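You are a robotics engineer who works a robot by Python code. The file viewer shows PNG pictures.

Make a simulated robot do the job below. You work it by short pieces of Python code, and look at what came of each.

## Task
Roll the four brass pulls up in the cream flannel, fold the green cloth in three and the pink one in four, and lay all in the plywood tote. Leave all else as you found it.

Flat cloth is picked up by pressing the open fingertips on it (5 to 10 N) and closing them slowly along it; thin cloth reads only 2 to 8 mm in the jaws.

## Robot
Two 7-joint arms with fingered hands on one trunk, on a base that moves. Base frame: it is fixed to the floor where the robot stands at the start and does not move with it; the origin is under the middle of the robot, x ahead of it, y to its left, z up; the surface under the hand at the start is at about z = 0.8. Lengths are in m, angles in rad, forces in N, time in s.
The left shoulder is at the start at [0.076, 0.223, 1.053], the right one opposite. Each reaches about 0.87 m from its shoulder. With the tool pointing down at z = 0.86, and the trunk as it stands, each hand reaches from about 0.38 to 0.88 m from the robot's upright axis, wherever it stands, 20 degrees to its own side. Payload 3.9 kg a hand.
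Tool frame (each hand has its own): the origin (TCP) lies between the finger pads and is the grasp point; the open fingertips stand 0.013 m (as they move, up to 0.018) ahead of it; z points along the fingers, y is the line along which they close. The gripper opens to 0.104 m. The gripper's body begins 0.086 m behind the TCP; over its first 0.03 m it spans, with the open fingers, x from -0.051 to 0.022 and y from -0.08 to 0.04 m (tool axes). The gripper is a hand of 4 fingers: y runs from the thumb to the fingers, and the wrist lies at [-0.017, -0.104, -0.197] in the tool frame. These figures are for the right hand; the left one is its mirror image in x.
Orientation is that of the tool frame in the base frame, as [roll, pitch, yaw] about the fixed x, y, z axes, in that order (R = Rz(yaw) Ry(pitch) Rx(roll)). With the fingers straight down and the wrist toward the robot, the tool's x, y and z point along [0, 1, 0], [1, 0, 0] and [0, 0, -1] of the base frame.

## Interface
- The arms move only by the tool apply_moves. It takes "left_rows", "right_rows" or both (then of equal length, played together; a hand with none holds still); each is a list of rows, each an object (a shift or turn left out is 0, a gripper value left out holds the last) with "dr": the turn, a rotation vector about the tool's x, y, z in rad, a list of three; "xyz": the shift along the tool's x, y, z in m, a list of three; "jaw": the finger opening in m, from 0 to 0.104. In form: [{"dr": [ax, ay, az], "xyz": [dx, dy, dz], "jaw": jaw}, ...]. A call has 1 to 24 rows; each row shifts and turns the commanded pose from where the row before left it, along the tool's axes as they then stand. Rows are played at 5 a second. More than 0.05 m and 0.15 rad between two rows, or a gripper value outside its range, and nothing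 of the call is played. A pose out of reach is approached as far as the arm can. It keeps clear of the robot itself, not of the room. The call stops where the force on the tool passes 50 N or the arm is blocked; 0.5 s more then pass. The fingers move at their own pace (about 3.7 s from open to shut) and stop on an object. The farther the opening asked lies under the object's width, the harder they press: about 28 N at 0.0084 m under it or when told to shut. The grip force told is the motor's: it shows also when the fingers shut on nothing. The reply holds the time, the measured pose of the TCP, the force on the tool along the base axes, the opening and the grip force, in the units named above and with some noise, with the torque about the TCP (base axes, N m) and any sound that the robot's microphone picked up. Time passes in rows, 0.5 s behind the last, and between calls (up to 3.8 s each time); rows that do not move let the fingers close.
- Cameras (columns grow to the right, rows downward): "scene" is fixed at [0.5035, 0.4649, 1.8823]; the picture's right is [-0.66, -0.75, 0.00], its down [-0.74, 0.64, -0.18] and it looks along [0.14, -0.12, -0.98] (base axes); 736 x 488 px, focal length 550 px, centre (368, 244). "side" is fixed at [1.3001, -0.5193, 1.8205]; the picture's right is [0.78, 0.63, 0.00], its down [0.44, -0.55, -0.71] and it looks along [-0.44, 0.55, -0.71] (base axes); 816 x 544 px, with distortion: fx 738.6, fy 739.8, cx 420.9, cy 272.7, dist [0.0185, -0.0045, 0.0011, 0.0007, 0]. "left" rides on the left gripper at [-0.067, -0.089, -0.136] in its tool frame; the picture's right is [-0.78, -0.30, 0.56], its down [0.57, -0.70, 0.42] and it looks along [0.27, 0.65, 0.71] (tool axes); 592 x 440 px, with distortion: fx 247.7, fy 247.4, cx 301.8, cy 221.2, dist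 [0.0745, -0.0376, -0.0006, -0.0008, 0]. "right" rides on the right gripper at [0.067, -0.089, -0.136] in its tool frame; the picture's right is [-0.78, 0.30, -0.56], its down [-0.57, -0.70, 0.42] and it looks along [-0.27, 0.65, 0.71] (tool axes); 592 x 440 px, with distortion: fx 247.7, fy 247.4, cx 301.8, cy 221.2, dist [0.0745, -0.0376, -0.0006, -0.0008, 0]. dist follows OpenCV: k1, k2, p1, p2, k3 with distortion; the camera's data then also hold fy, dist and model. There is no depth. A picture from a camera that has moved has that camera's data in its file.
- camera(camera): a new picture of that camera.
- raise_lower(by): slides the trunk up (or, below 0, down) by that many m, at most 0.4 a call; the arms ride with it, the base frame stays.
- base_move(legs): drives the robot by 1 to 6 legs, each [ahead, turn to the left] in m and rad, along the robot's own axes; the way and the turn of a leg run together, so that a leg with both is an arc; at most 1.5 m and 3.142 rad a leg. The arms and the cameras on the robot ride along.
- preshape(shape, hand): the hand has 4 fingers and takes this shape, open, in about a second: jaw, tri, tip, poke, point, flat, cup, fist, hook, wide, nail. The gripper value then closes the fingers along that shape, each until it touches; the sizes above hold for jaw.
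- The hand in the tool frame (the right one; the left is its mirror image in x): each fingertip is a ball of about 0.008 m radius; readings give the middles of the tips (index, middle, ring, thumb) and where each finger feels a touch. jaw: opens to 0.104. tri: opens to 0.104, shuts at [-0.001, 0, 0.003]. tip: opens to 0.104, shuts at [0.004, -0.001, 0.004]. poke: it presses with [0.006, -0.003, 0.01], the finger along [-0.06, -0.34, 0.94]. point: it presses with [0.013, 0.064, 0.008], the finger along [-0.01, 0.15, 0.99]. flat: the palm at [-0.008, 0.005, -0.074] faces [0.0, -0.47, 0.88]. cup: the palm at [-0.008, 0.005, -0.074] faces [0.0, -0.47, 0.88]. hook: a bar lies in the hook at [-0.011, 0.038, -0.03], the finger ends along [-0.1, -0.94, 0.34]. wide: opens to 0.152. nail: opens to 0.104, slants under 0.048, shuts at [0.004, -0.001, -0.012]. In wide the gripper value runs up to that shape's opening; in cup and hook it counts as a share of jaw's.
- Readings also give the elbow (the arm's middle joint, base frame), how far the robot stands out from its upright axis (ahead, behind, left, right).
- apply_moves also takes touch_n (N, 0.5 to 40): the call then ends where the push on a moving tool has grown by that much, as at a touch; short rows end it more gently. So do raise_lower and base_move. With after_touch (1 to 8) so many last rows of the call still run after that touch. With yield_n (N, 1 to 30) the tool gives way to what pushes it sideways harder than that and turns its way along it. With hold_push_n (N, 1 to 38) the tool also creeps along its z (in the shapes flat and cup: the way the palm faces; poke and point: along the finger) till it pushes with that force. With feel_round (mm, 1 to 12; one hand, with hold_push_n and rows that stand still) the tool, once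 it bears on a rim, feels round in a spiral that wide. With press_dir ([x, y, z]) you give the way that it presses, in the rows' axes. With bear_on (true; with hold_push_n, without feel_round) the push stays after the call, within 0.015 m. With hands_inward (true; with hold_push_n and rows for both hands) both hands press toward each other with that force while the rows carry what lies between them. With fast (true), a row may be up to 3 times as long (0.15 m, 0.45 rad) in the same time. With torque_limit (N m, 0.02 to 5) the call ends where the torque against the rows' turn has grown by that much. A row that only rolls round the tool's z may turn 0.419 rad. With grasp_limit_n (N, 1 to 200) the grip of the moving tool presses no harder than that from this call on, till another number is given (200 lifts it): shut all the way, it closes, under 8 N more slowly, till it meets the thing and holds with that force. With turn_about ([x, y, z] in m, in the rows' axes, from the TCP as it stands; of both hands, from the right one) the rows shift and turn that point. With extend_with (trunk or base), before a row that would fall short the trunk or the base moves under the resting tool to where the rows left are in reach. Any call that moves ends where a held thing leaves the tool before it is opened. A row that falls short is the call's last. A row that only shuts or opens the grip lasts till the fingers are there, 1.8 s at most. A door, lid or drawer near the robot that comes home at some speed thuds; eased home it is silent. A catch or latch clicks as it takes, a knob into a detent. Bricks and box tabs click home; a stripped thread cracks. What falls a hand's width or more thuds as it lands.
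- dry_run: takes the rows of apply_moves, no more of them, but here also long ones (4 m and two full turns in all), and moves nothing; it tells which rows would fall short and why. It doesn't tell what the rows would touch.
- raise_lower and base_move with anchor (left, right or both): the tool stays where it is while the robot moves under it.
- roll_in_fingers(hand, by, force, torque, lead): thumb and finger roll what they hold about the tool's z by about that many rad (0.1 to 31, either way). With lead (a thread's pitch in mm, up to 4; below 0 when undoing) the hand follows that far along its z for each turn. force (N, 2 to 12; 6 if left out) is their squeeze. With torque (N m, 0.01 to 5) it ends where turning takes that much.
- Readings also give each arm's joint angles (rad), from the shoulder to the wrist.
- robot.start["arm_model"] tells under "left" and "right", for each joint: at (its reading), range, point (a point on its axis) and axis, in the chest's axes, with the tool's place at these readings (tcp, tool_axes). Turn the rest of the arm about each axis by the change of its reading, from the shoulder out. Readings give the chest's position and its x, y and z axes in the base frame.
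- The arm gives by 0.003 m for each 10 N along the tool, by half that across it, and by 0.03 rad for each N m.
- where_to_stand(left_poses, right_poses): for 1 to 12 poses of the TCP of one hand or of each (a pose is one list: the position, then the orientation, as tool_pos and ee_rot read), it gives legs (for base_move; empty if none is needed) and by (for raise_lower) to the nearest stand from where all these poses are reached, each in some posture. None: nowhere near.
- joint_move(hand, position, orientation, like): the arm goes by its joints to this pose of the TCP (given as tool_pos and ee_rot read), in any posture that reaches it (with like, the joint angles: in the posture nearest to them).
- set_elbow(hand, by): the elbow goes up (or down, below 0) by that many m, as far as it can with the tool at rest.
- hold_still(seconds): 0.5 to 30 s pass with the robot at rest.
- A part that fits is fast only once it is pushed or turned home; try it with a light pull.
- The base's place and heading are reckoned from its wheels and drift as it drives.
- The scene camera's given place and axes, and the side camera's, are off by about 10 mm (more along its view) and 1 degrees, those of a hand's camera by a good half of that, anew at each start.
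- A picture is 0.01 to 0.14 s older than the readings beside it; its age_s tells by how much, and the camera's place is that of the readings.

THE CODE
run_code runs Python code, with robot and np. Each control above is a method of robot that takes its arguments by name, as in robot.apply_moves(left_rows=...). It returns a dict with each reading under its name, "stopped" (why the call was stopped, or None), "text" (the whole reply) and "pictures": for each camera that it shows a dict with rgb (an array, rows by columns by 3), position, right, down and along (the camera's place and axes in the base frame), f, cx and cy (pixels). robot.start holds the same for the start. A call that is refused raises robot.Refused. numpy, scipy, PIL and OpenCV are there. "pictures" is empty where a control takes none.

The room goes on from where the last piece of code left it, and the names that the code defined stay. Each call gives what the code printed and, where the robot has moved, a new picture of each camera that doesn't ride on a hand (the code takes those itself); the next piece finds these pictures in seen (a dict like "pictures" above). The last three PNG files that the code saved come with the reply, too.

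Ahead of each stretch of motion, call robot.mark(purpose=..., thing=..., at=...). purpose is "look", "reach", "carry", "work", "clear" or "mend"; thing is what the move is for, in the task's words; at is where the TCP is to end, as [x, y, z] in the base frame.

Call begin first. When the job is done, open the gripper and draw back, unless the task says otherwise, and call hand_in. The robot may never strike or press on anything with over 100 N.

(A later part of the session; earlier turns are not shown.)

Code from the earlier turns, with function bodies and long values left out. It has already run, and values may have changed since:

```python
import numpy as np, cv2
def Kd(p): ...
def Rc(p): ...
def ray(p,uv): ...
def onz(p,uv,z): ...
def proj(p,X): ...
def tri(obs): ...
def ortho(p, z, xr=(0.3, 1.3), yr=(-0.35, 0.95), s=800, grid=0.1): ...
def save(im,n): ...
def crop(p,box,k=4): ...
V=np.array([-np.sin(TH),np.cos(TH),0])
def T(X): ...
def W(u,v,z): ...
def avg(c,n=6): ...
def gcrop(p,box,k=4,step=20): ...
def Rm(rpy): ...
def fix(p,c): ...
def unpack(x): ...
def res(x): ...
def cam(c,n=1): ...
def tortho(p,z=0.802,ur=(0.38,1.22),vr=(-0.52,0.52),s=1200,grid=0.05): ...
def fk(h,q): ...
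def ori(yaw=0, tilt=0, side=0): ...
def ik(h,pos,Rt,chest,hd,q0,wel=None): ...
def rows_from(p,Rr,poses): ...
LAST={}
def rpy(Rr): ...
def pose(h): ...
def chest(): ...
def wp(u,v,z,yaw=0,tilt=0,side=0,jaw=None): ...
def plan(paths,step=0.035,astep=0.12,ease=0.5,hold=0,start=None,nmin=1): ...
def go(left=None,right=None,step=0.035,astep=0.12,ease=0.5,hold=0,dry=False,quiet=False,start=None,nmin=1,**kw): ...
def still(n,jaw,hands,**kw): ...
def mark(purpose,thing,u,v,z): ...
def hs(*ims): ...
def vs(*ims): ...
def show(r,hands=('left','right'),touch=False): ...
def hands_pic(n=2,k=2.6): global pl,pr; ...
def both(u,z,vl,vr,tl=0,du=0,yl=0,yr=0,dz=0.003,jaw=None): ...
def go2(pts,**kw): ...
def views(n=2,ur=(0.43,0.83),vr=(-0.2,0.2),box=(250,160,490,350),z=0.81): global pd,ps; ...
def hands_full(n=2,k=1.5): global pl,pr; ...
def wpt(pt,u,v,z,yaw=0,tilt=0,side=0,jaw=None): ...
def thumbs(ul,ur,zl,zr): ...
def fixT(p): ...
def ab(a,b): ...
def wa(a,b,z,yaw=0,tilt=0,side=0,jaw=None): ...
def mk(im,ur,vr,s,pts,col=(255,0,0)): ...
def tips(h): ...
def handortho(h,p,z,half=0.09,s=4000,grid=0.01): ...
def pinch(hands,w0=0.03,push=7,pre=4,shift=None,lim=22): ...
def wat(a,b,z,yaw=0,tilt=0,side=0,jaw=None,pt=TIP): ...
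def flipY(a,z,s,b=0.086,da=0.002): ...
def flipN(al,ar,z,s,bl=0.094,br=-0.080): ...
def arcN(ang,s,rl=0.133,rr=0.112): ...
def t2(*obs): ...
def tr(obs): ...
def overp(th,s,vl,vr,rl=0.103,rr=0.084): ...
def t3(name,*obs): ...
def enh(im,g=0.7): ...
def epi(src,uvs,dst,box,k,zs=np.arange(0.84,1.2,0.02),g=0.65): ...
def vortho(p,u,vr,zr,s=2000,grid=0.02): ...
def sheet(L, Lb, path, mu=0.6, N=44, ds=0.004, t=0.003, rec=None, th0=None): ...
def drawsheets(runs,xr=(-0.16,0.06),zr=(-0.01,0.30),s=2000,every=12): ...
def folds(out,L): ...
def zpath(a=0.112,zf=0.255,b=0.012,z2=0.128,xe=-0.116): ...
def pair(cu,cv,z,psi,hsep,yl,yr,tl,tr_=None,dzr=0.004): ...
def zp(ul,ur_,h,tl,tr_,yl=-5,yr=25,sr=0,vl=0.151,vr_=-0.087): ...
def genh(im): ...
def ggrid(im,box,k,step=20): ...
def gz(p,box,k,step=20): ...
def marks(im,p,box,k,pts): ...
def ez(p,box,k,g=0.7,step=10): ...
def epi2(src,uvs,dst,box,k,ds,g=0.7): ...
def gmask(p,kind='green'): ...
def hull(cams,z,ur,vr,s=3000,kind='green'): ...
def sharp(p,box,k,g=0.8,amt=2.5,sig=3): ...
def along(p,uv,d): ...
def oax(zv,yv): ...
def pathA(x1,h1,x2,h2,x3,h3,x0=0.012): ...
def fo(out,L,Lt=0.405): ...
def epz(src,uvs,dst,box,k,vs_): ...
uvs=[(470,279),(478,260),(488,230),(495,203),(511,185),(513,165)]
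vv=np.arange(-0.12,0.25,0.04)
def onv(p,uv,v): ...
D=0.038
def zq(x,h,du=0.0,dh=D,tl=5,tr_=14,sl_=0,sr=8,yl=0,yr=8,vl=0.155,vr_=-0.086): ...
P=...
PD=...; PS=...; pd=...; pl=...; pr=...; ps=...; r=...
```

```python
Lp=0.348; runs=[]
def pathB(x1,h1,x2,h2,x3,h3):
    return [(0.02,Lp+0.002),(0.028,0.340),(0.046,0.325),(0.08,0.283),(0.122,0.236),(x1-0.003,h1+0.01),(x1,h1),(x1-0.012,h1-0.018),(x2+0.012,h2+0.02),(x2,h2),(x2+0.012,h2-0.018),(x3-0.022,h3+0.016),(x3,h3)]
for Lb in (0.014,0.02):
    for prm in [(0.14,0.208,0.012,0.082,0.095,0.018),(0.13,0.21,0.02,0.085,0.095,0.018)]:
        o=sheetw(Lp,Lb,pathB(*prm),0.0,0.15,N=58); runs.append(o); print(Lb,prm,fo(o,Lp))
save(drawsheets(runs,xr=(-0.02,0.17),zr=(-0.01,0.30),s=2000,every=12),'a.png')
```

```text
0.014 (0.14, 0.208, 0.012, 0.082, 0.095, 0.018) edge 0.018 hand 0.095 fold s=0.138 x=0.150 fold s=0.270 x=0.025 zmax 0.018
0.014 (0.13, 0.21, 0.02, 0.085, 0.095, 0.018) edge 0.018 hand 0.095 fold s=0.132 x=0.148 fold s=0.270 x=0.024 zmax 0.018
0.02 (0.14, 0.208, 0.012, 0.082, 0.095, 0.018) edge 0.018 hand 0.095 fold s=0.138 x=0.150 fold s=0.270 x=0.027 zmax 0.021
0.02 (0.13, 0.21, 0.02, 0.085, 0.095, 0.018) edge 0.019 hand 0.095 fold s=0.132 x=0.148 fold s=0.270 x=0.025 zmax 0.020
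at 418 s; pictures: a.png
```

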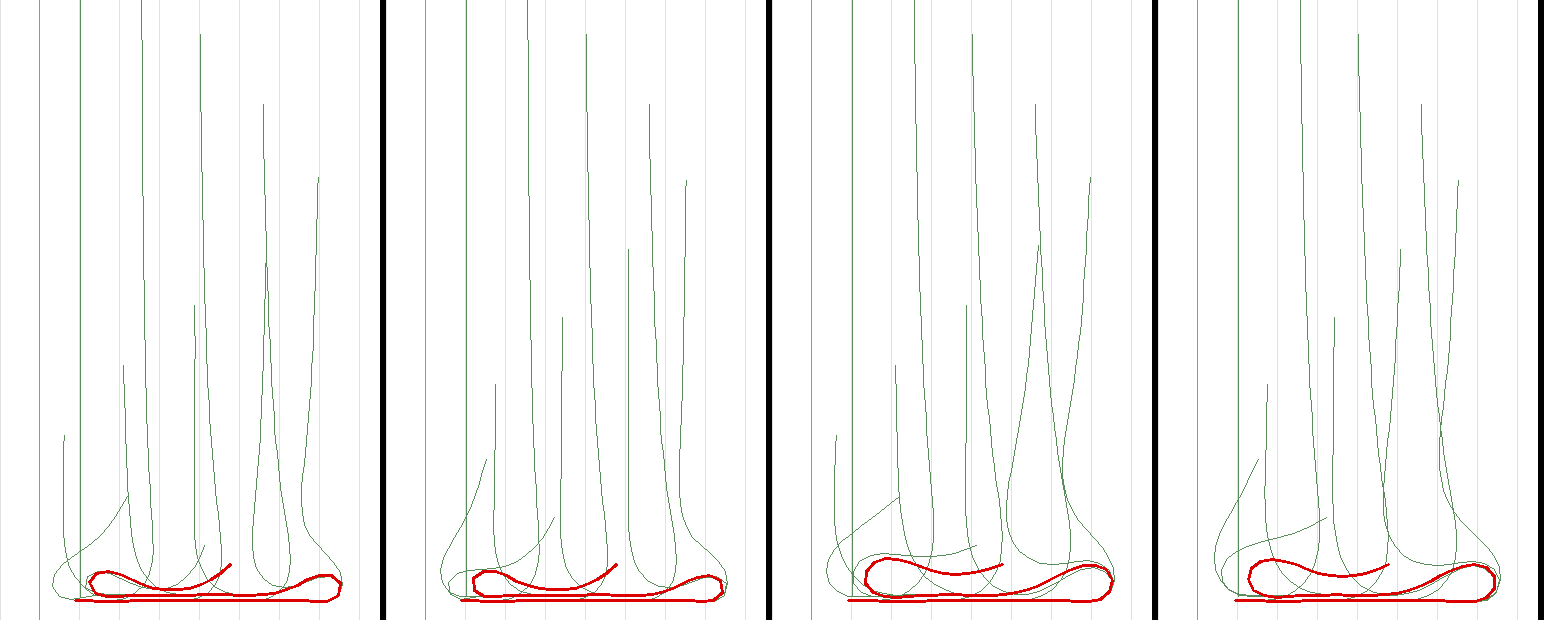

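```python
mark('work','green cloth',0.83,0.155,0.895)
P=[zq(0.135,0.219,tr_=25,tl=8),zq(0.137,0.207,tr_=25,tl=8),zq(0.124,0.190,tr_=23,tl=8),zq(0.078,0.148,tr_=15,tl=4),zq(0.032,0.105,tr_=9,tl=0),zq(0.02,0.09,tr_=8,tl=0)]
r=go2(P,dry=True)
if 'every row' in r['text']:
    r=go2(P,step=0.011)
    ps=cam('scene',3); pd=cam('side',4); pl=cam('left',4); pr=cam('right',4); PS,PD=fixT(ps),fixT(pd)
    save(hs(ez(pl,(150,100,592,440),1.9,0.75,40),ez(pr,(0,100,442,440),1.9,0.75,40)),'a.png')
    save(hs(tortho(PS,0.815,(0.76,1.08),(-0.16,0.24),2000,0.02),ez(pd,(440,170,620,350),3.55,0.8,20)),'b.png')
```

```text
DRY 7 rows: every row is in reach
left fingertips at the last pose, as now bent (base frame): [[0.702, 0.453, 0.897], [0.702, 0.472, 0.954], [0.691, 0.488, 0.96], [0.707, 0.468, 0.896]]
right fingertips at the last pose, as now bent (base frame): [[0.802, 0.252, 0.937], [0.807, 0.234, 0.935], [0.807, 0.201, 0.996], [0.794, 0.24, 0.937]]
t=423.0 stop=
  left T [0.8303 0.1536 0.8962] F [ 0.3 -0.   0.3] w 0.0 gf 13.5 elb [0.44 0.38 1.07] touch None
  right T [ 0.8297 -0.0857  0.9382] F [-0.1  0.7  0.3] w 0.0 gf 16.1 elb [ 0.46 -0.39  1.18] touch None
at 423 s; pictures: scene, side, a.png, b.png
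```

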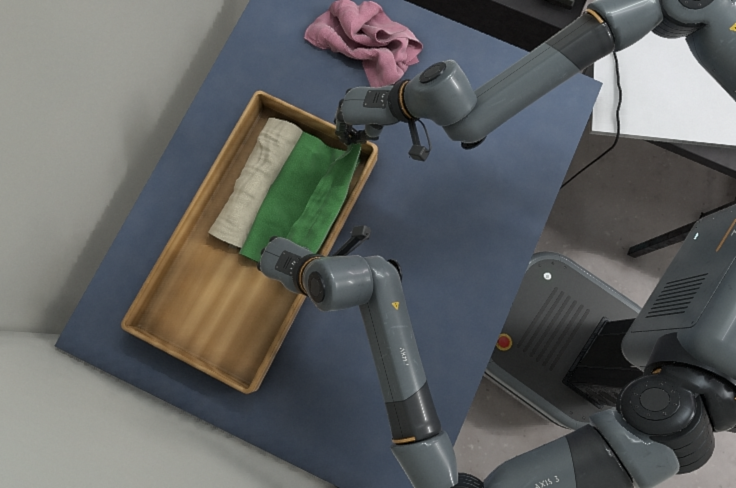

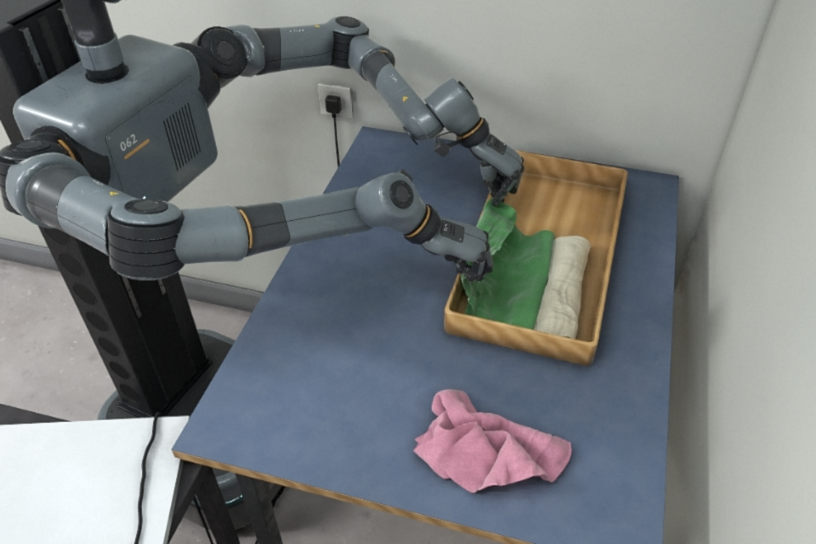

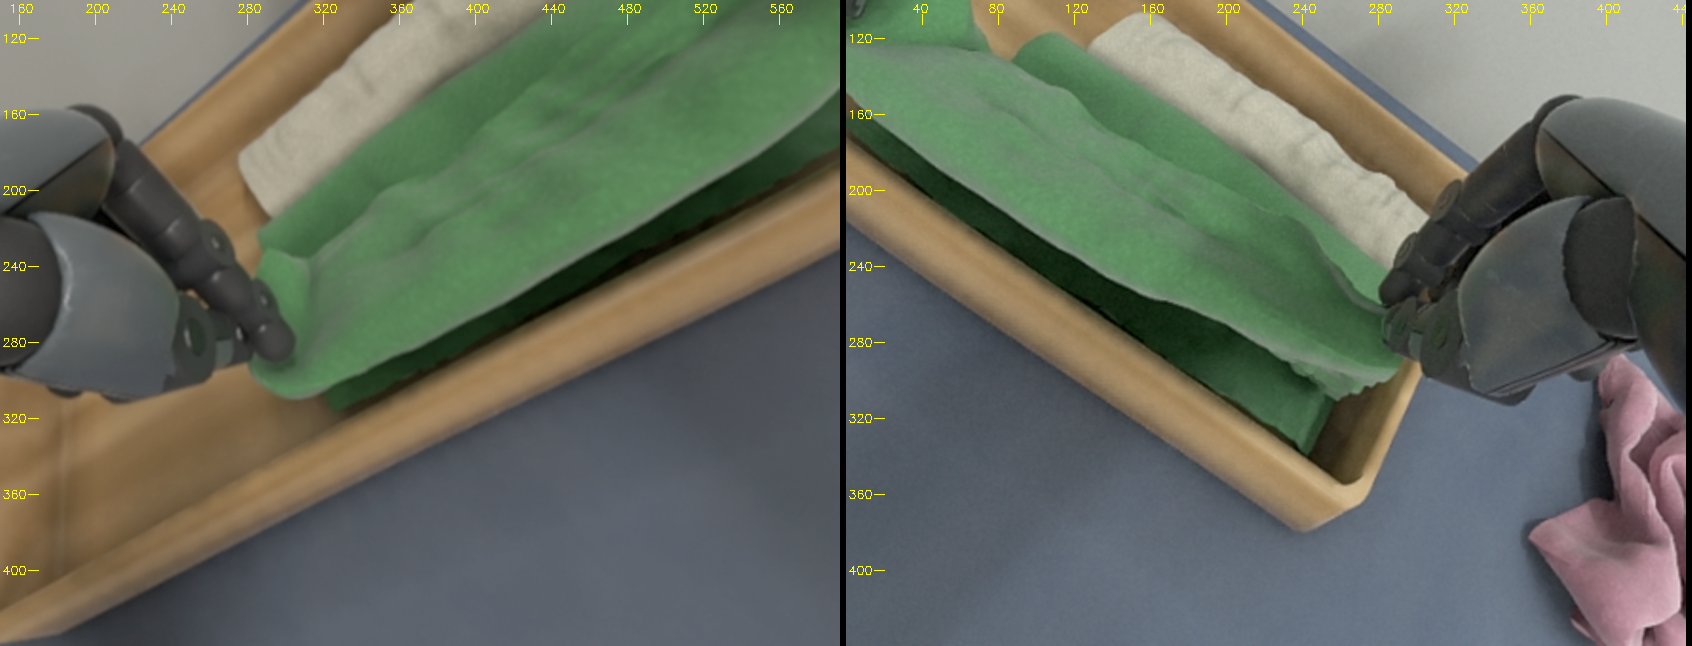

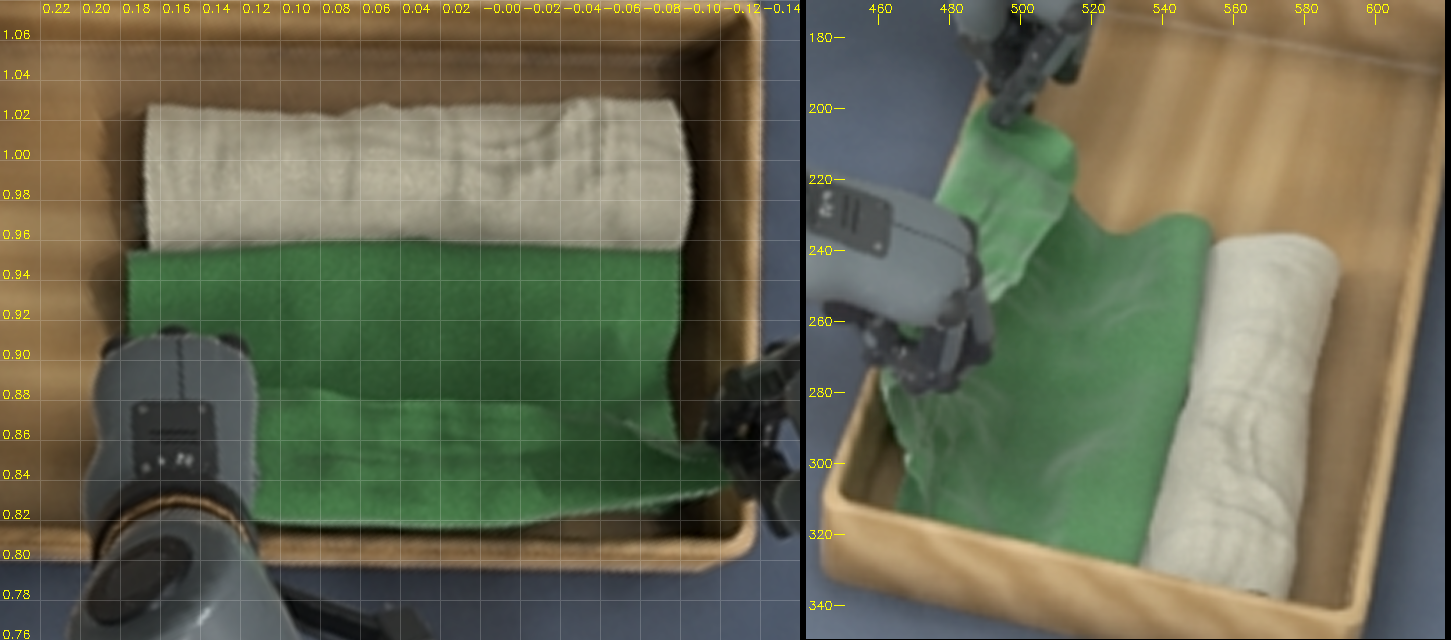

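```python
mark('work','green cloth',0.902,0.155,0.828)
P=[zq(0.014,0.077,tr_=8,tl=0),zq(0.018,0.065,du=0.004,dh=0.037,tr_=8,tl=0),zq(0.04,0.051,du=0.018,dh=0.031,tr_=12,tl=0,sr=6,yr=6),
   zq(0.068,0.036,du=0.031,dh=0.021,tr_=17,tl=0,sr=4,yr=5),zq(0.091,0.024,du=0.038,dh=0.011,tr_=21,tl=0,sr=2,yr=4)]
r=go2(P,dry=True)
if 'every row' in r['text']:
    r=go2(P,step=0.009)
    ps=cam('scene',3); pd=cam('side',4); pl=cam('left',4); pr=cam('right',4); PS,PD=fixT(ps),fixT(pd)
    save(hs(ez(pl,(150,100,592,440),1.9,0.75,40),ez(pr,(0,100,442,440),1.9,0.75,40)),'a.png')
    save(hs(tortho(PS,0.82,(0.76,1.08),(-0.16,0.24),2000,0.02),ez(pd,(440,170,620,350),3.55,0.8,20)),'b.png')
```

```text
DRY 6 rows: every row is in reach
left fingertips at the last pose, as now bent (base frame): [[0.767, 0.482, 0.83], [0.767, 0.5, 0.888], [0.757, 0.517, 0.894], [0.772, 0.497, 0.829]]
right fingertips at the last pose, as now bent (base frame): [[0.905, 0.294, 0.845], [0.908, 0.275, 0.844], [0.89, 0.242, 0.902], [0.896, 0.283, 0.843]]
t=427.6 stop=
  left T [0.9016 0.1545 0.8301] F [ 0.2 -0.3  0.3] w 0.0 gf 13.0 elb [0.48 0.33 1.03] touch None
  right T [ 0.939  -0.0855  0.8452] F [-0.9  1.2  0. ] w 0.0 gf 16.3 elb [ 0.47 -0.29  1.07] touch None
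at 428 s; pictures: scene, side, a.png, b.png
```

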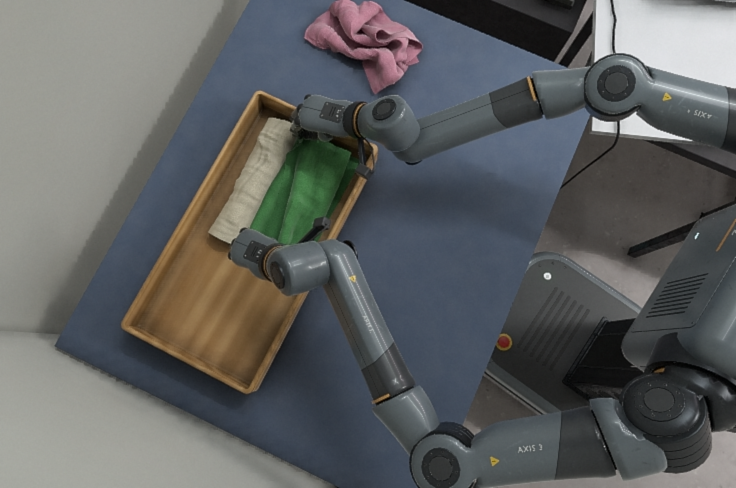

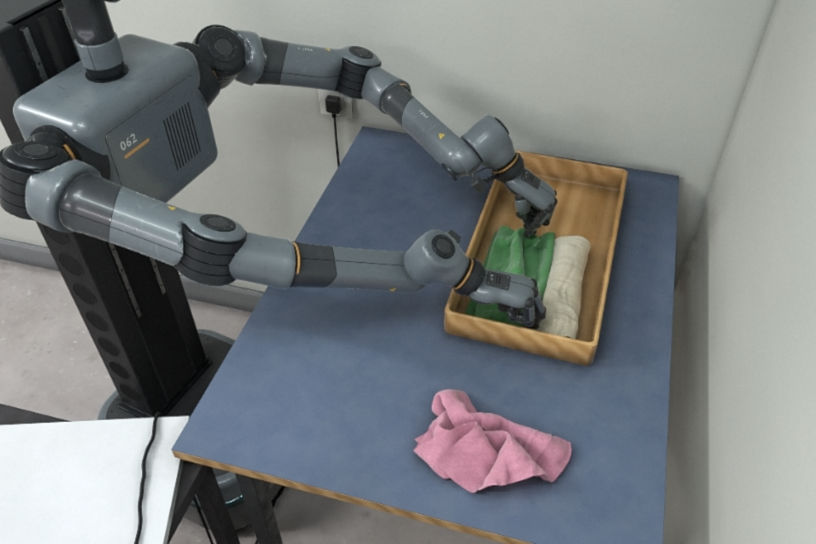

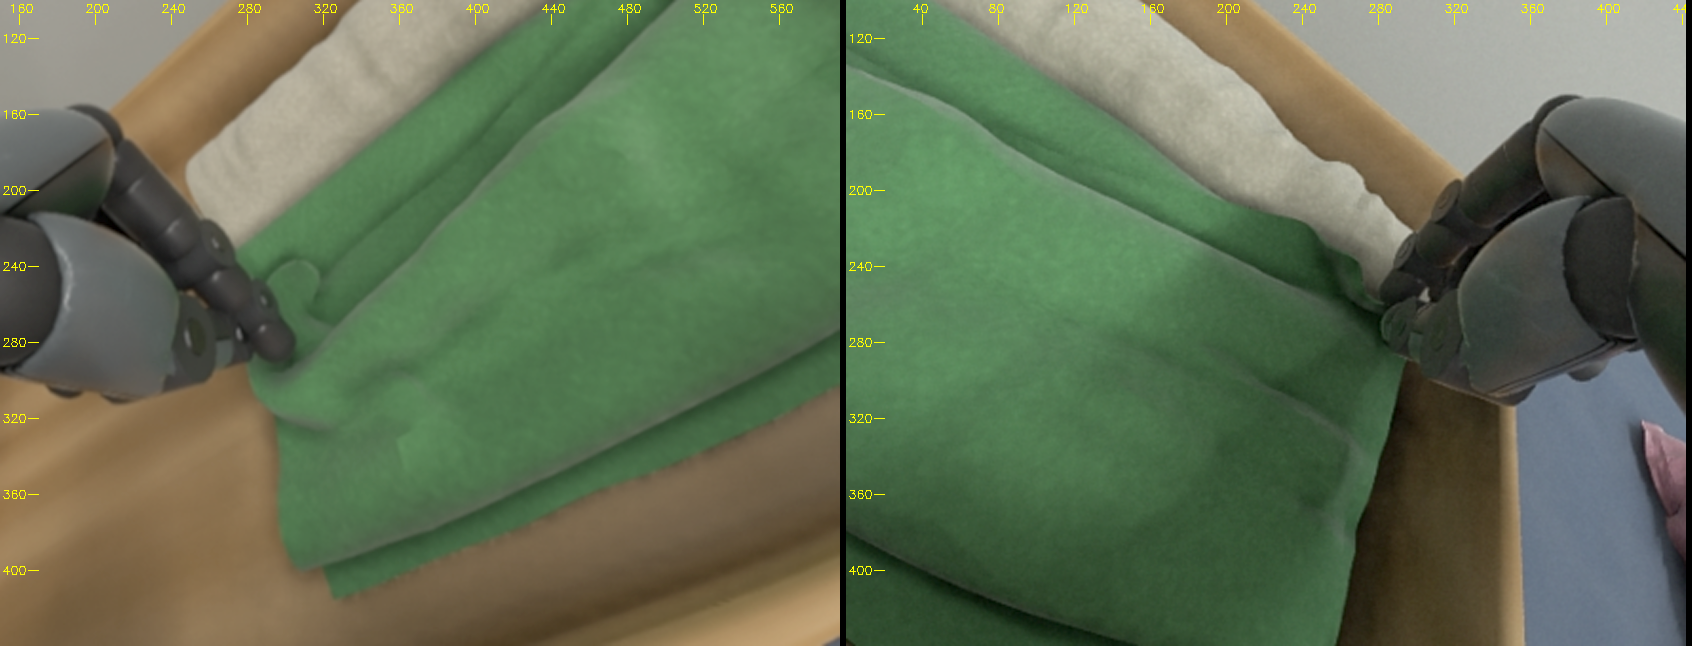

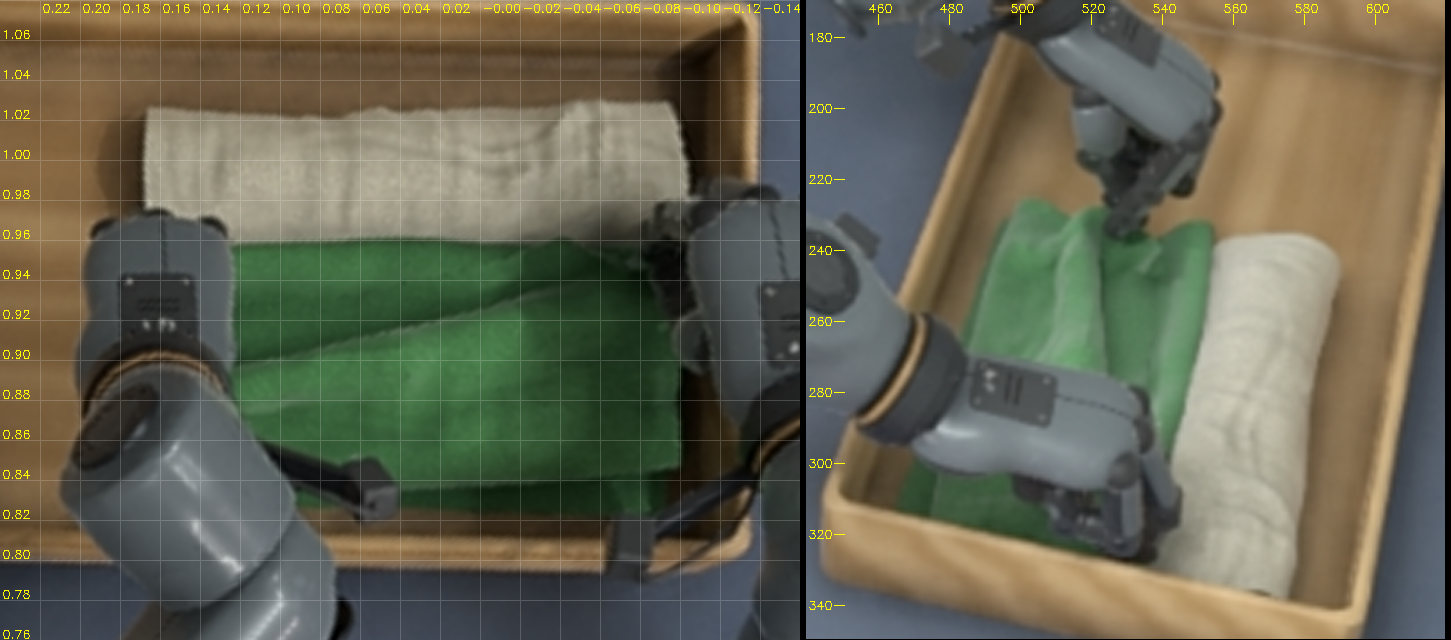

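```python
mark('clear','green cloth',0.88,0.17,0.91)
r=still(5,{'left':0.02,'right':0.018},('left','right'))
L=[wp(0.899,0.160,0.848,0,0,0,0.022),wp(0.885,0.18,0.885,0,2,0,0.026),wp(0.86,0.20,0.92,0,4,0,0.03)]
R=[wp(0.937,-0.088,0.865,4,21,2,0.02),wp(0.915,-0.10,0.905,6,18,2,0.024),wp(0.88,-0.13,0.94,10,14,0,0.028)]
r=go(left=L,right=R,step=0.016)
ps=cam('scene',3); pd=cam('side',4); pl=cam('left',4); pr=cam('right',4); PS,PD=fixT(ps),fixT(pd)
save(hs(ez(pl,(150,100,592,440),1.9,0.75,40),ez(pr,(0,100,442,440),1.9,0.75,40)),'a.png')
save(hs(tortho(PS,0.82,(0.76,1.08),(-0.16,0.24),2000,0.02),ez(pd,(440,170,620,350),3.55,0.8,20)),'b.png')
```

```text
t=429.7 stop=
  left T [0.9014 0.1545 0.8302] F [ 0.2 -0.   0.2] w 0.0126 gf 1.8 elb [0.48 0.33 1.03] touch None
  right T [ 0.9391 -0.0854  0.8452] F [-0.6  0.9  0.1] w 0.0196 gf 0.1 elb [ 0.47 -0.29  1.07] touch None
t=432.1 stop=
  left T [0.8603 0.2007 0.9197] F [ 0.1  0.3 -0.3] w 0.0307 gf 0.1 elb [0.44 0.39 1.08] touch None
  right T [ 0.8792 -0.1298  0.9399] F [-0.7  0.8  0. ] w 0.0281 gf 0.0 elb [ 0.46 -0.38  1.17] touch None
at 432 s; pictures: scene, side, a.png, b.png
```

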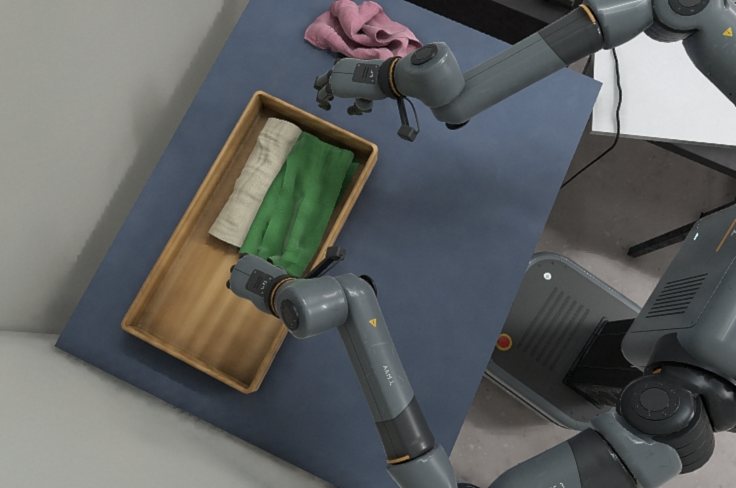

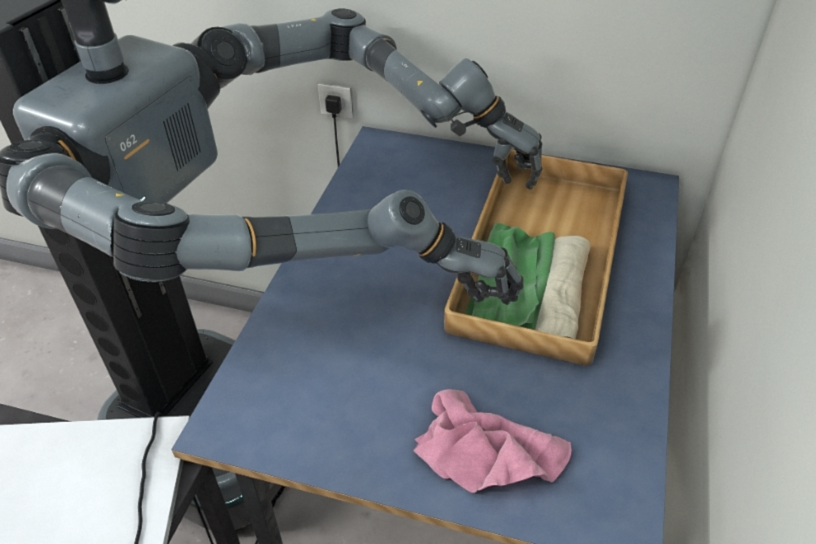

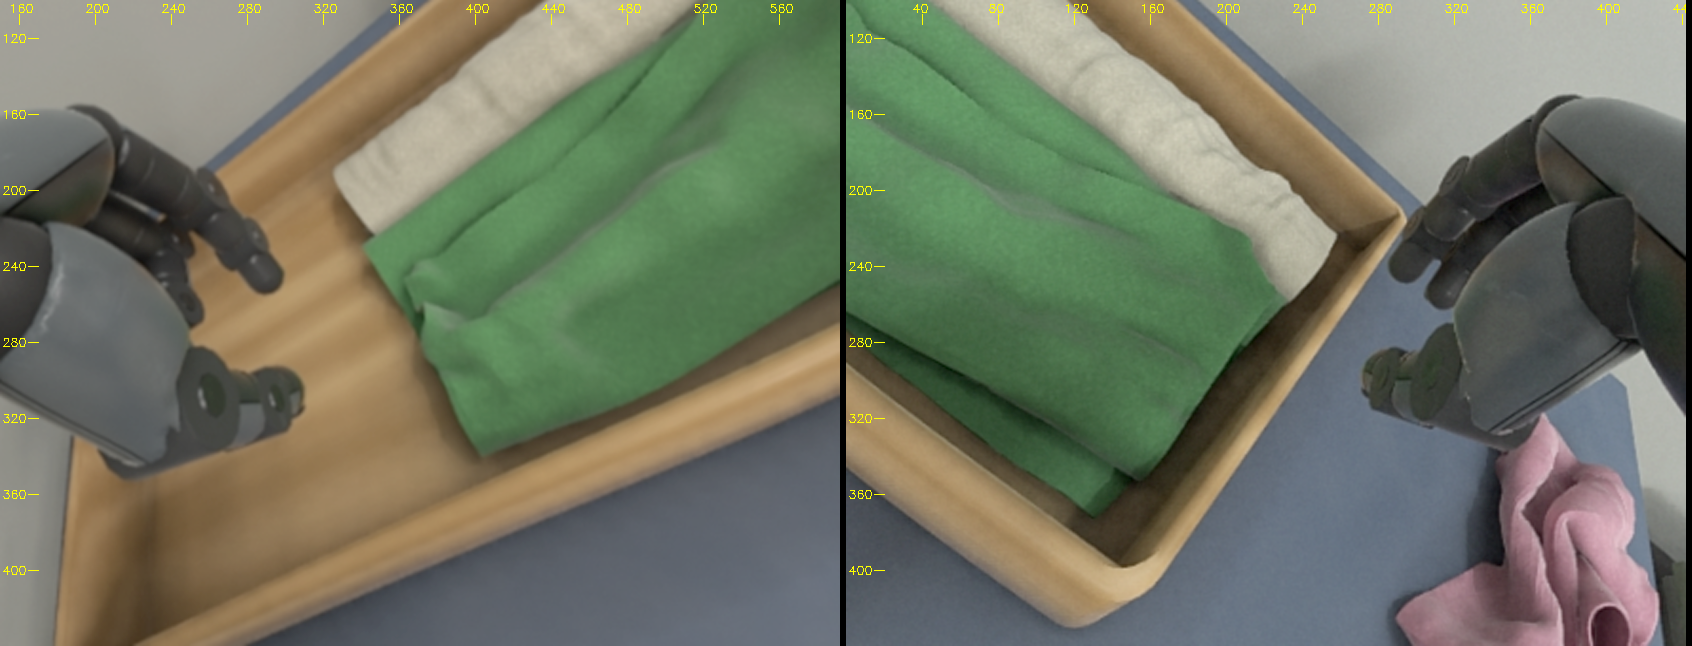

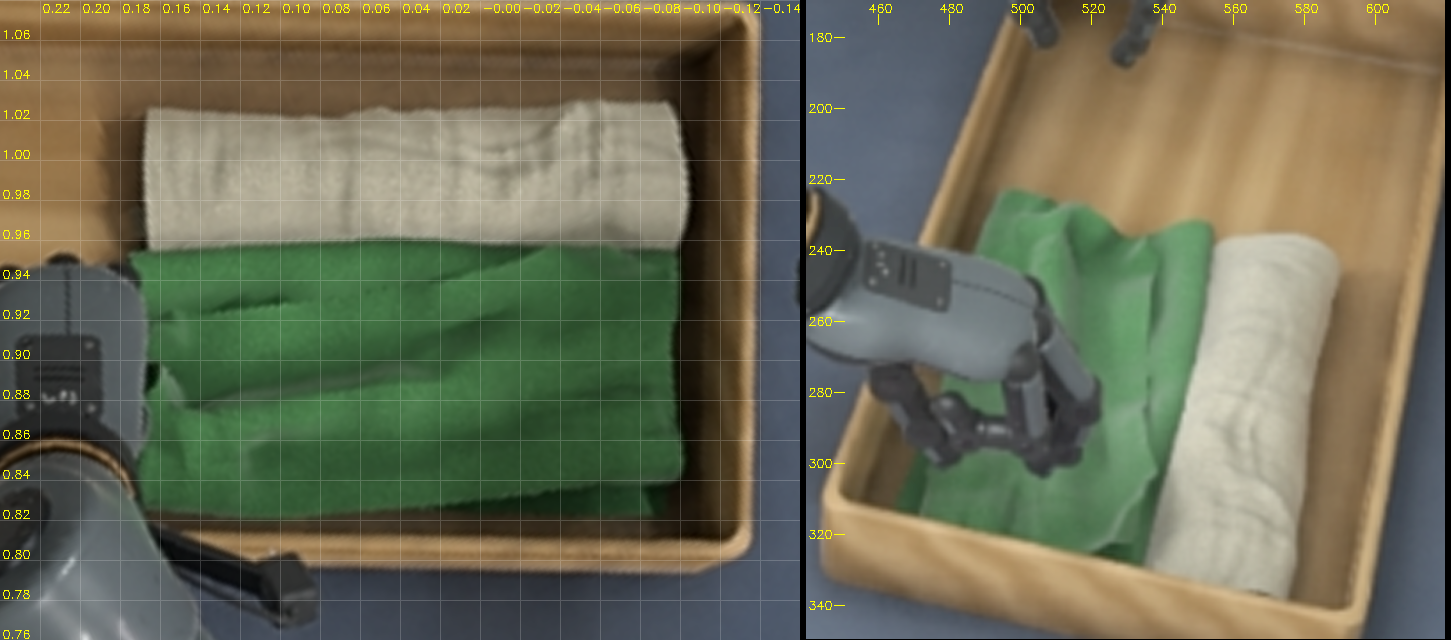

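```python
ps=cam('scene',6); pd=cam('side',8); pl=cam('left',8); pr=cam('right',6); PS,PD=fixT(ps),fixT(pd)
save(hs(sharp(pl,(330,200,470,350),5.5,amt=1.2),sharp(pd,(480,205,565,290),9.7,amt=1.5)),'a.png')
save(hs(sharp(ps,(230,220,320,295),9,amt=1.5),sharp(pr,(0,20,160,200),3.75,amt=1.2)),'b.png')
```

```text
at 432 s; pictures: a.png, b.png
```

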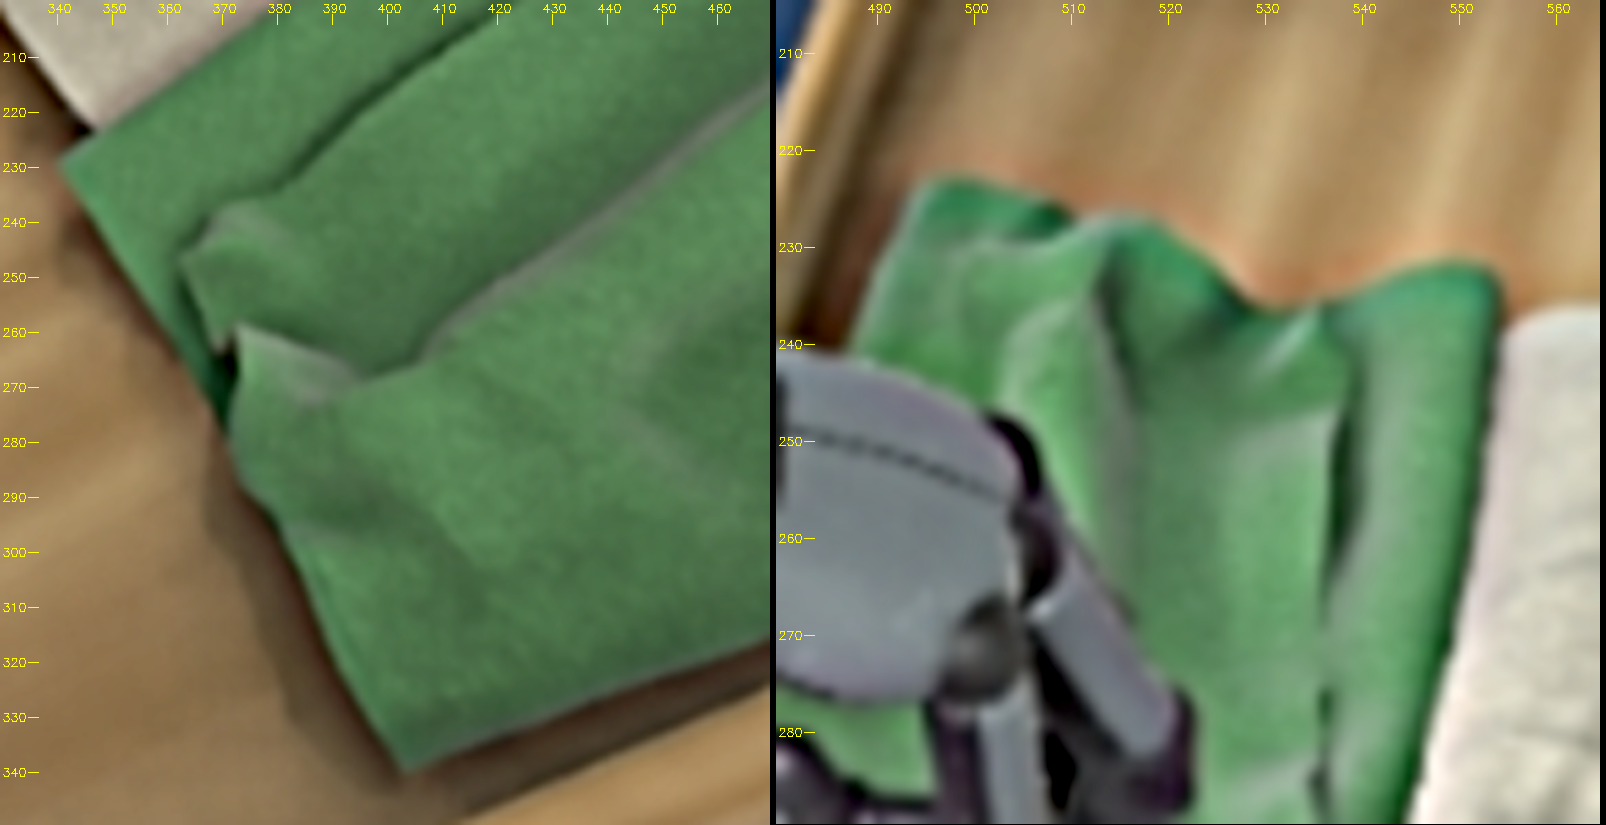

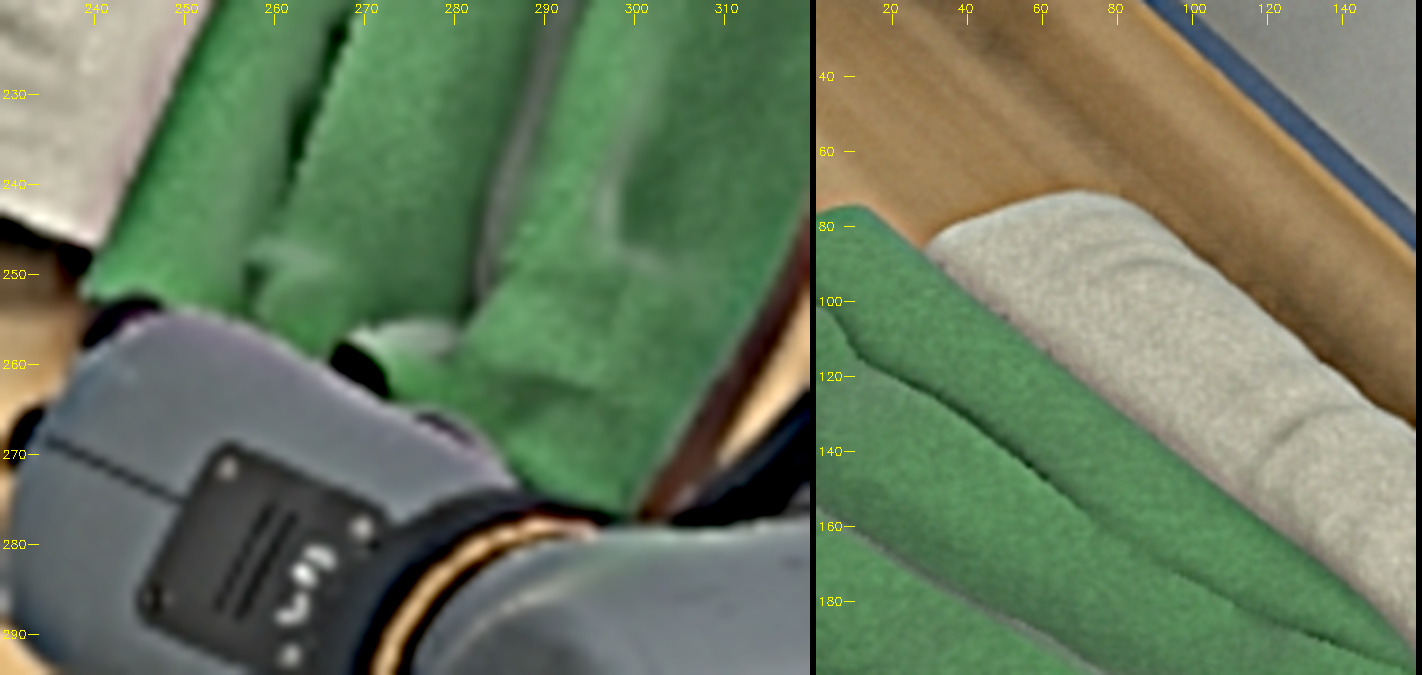

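```python
t3('pleat tip',(pl,(373,259)),(PS,(268,257)))
t3('pleat tip',(pl,(373,259)),(PD,(526,235)))
t3('pleat base',(pl,(395,269)),(PS,(281,256)))
t3('bump',(pl,(373,237)),(PS,(259,247)))
t3('bump',(pl,(373,237)),(PD,(535,237)))
t3('far fold',(pl,(340,230)),(PS,(238,252)))
t3('far fold',(pl,(340,230)),(PD,(553,233)))
t3('near fold',(pl,(404,340)),(PD,(494,225)))
for uv in [(498,223),(510,228),(516,226),(524,232),(531,236),(540,234),(549,231)]: print(uv,onv(PD,uv,0.172))
for z in (0.815,0.825,0.835): print(z,[T(onz(pl,uv,z)).round(3).tolist() for uv in [(362,247),(373,259),(372,285),(404,340)]])
print(tips('left'))
```

```text
pleat tip [0.8976 0.16   0.8184] [0.0008 0.0008]
pleat tip [0.8955 0.1604 0.8215] [0.0002 0.0002]
pleat base [0.8757 0.1474 0.821 ] [0.0004 0.0004]
bump [0.9246 0.1493 0.8105] [0.0005 0.0005]
bump [0.9137 0.1491 0.829 ] [0.0018 0.0018]
far fold [0.955  0.1765 0.8153] [0.0012 0.0012]
far fold [0.947  0.1761 0.8255] [0.001 0.001]
near fold [0.8245 0.1729 0.8197] [0.0024 0.0024]
(498, 223) [0.8347 0.172  0.8293]
(510, 228) [0.8603 0.172  0.822 ]
(516, 226) [0.872  0.172  0.8303]
(524, 232) [0.8897 0.172  0.8184]
(531, 236) [0.905  0.172  0.8112]
(540, 234) [0.9224 0.172  0.821 ]
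(549, 231) [0.9393 0.172  0.8334]
0.815 [[0.918, 0.165, 0.815], [0.899, 0.161, 0.815], [0.876, 0.175, 0.815], [0.823, 0.173, 0.815]]
0.825 [[0.912, 0.163, 0.825], [0.893, 0.16, 0.825], [0.871, 0.173, 0.825], [0.821, 0.171, 0.825]]
0.835 [[0.905, 0.162, 0.835], [0.888, 0.158, 0.835], [0.866, 0.171, 0.835], [0.818, 0.169, 0.835]]
[[0.8827 0.1914 0.9173]
 [0.8533 0.2116 0.9654]
 [0.8492 0.2296 0.9726]
 [0.8375 0.2011 0.9161]]
at 432 s; pictures: none, as the robot has not moved
```

```python
def thumbL(w): return np.array([0.0,-(w/2+0.008),0.003])
print(LAST['left_fingertips'],LAST['left_grip_width'])
w=0.026
P=[wpt(thumbL(w),0.86,0.215,0.875,-40,14,0,w),wpt(thumbL(w),0.872,0.205,0.832,-72,26,0,w),wpt(thumbL(w),0.872,0.192,0.8205,-78,28,0,w)]
r=go(left=P,dry=True)
if 'every row' in r['text']:
    mark('reach','green cloth',0.875,0.15,0.83)
    r=go(left=P,step=0.02)
    pl=cam('left',4); pd=cam('side',4); PD=fixT(pd)
    print(tips('left'))
    save(hs(ez(pl,(220,180,460,440),3.2,0.75,20),ez(pd,(470,190,570,290),8.3)),'a.png')
```

```text
[[-0.0093, 0.0222, 0.004], [0.0109, -0.0037, -0.0461], [0.0289, -0.0073, -0.0536], [0.0004, -0.023, 0.002]] 0.0307
DRY 14 rows: every row is in reach
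left fingertips at the last pose, as now bent (base frame): [[0.744, 0.477, 0.84], [0.735, 0.526, 0.872], [0.747, 0.542, 0.878], [0.729, 0.515, 0.821]]
t=435.6 stop=
  left T [0.8755 0.1756 0.8339] F [ 0.4 -0.5 -0.3] w 0.0248 gf 0.1 elb [0.53 0.25 1.06] touch None
[[0.871  0.1545 0.8397]
 [0.8811 0.2014 0.8723]
 [0.8972 0.2128 0.8775]
 [0.8722 0.1935 0.8205]]
at 436 s; pictures: scene, side, a.png
```

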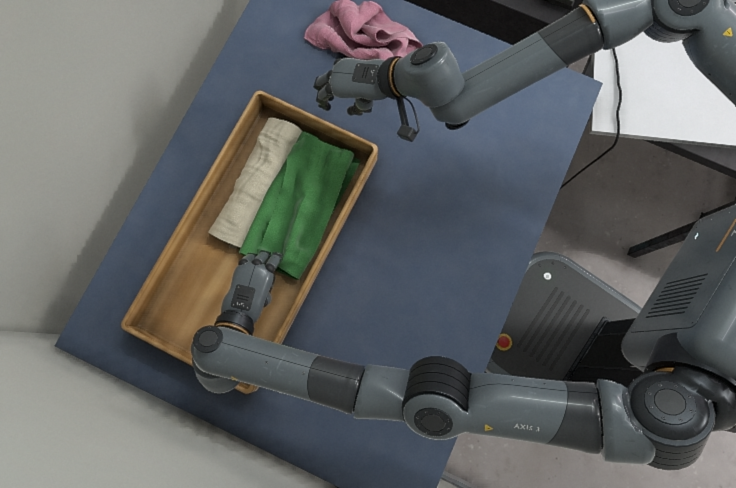

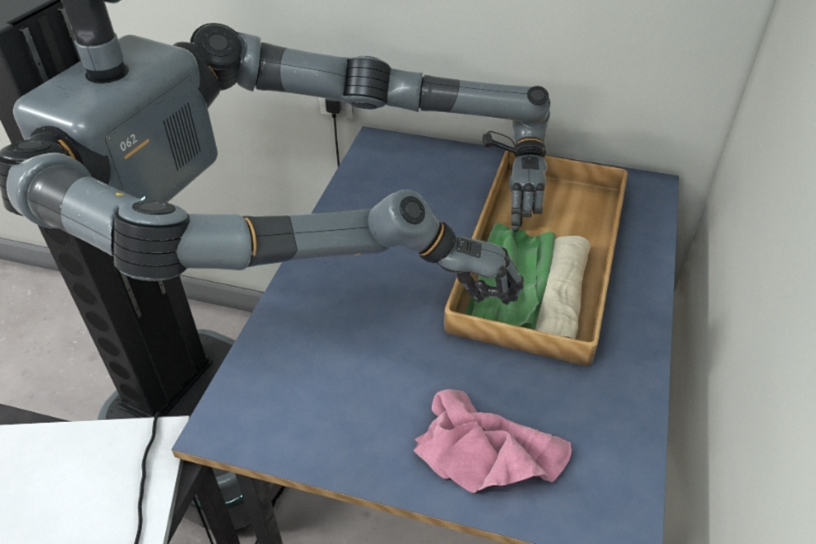

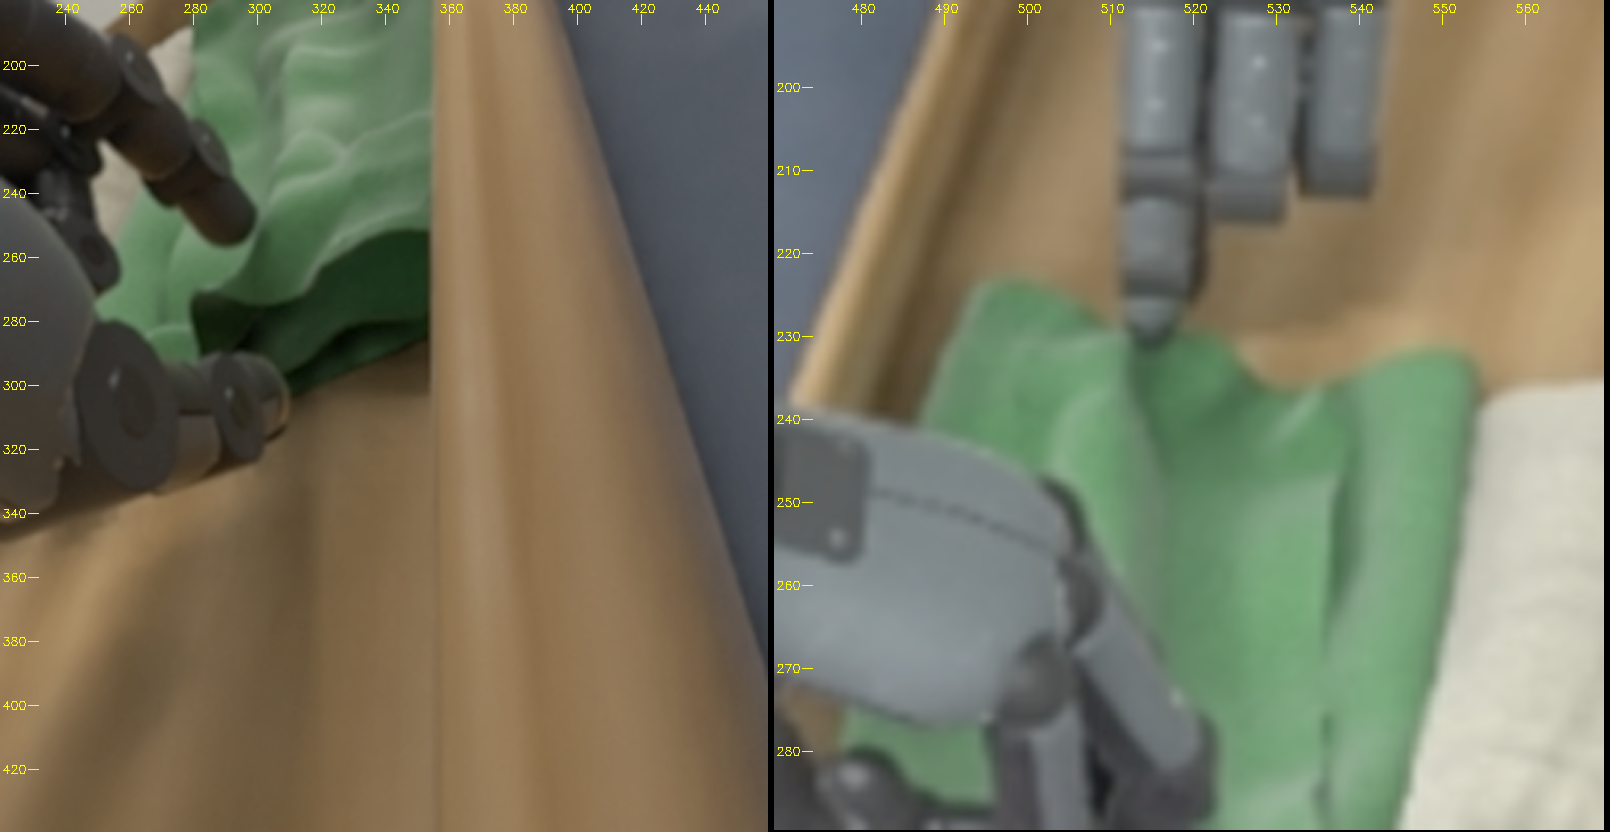

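```python
for uv in [(281,271),(292,272),(305,275),(316,272),(325,258),(345,251)]: print('top',uv,onv(pl,uv,0.172),onv(pl,uv,0.164))
for uv in [(300,298),(315,290),(335,281)]: print('2nd',uv,onv(pl,uv,0.172))
for uv in [(315,300),(335,293)]: print('1st',uv,onv(pl,uv,0.176))
print(proj(pl,np.array([W(*t) for t in tips('left')])).round(1))
save(sharp(pl,(255,235,360,325),9,amt=1.0,g=0.6),'a.png')
```

```text
top (281, 271) [0.8793 0.172  0.8382] [0.8861 0.164  0.8335]
top (292, 272) [0.8732 0.172  0.8336] [0.8795 0.164  0.8286]
top (305, 275) [0.867  0.172  0.8269] [0.8729 0.164  0.8215]
top (316, 272) [0.8587 0.172  0.8253] [0.8641 0.164  0.8198]
top (325, 258) [0.8464 0.172  0.832 ] [0.851  0.164  0.8269]
top (345, 251) [0.8325 0.172  0.8303] [0.8361 0.164  0.8251]
2nd (300, 298) [0.8845 0.172  0.8108]
2nd (315, 290) [0.8696 0.172  0.8121]
2nd (335, 281) [0.8524 0.172  0.8124]
1st (315, 300) [0.8726 0.176  0.8074]
1st (335, 293) [0.8562 0.176  0.8065]
[[293.7 248.7]
 [225.2 269.3]
 [188.8 289.7]
 [299.4 309.3]]
at 436 s; pictures: a.png
```

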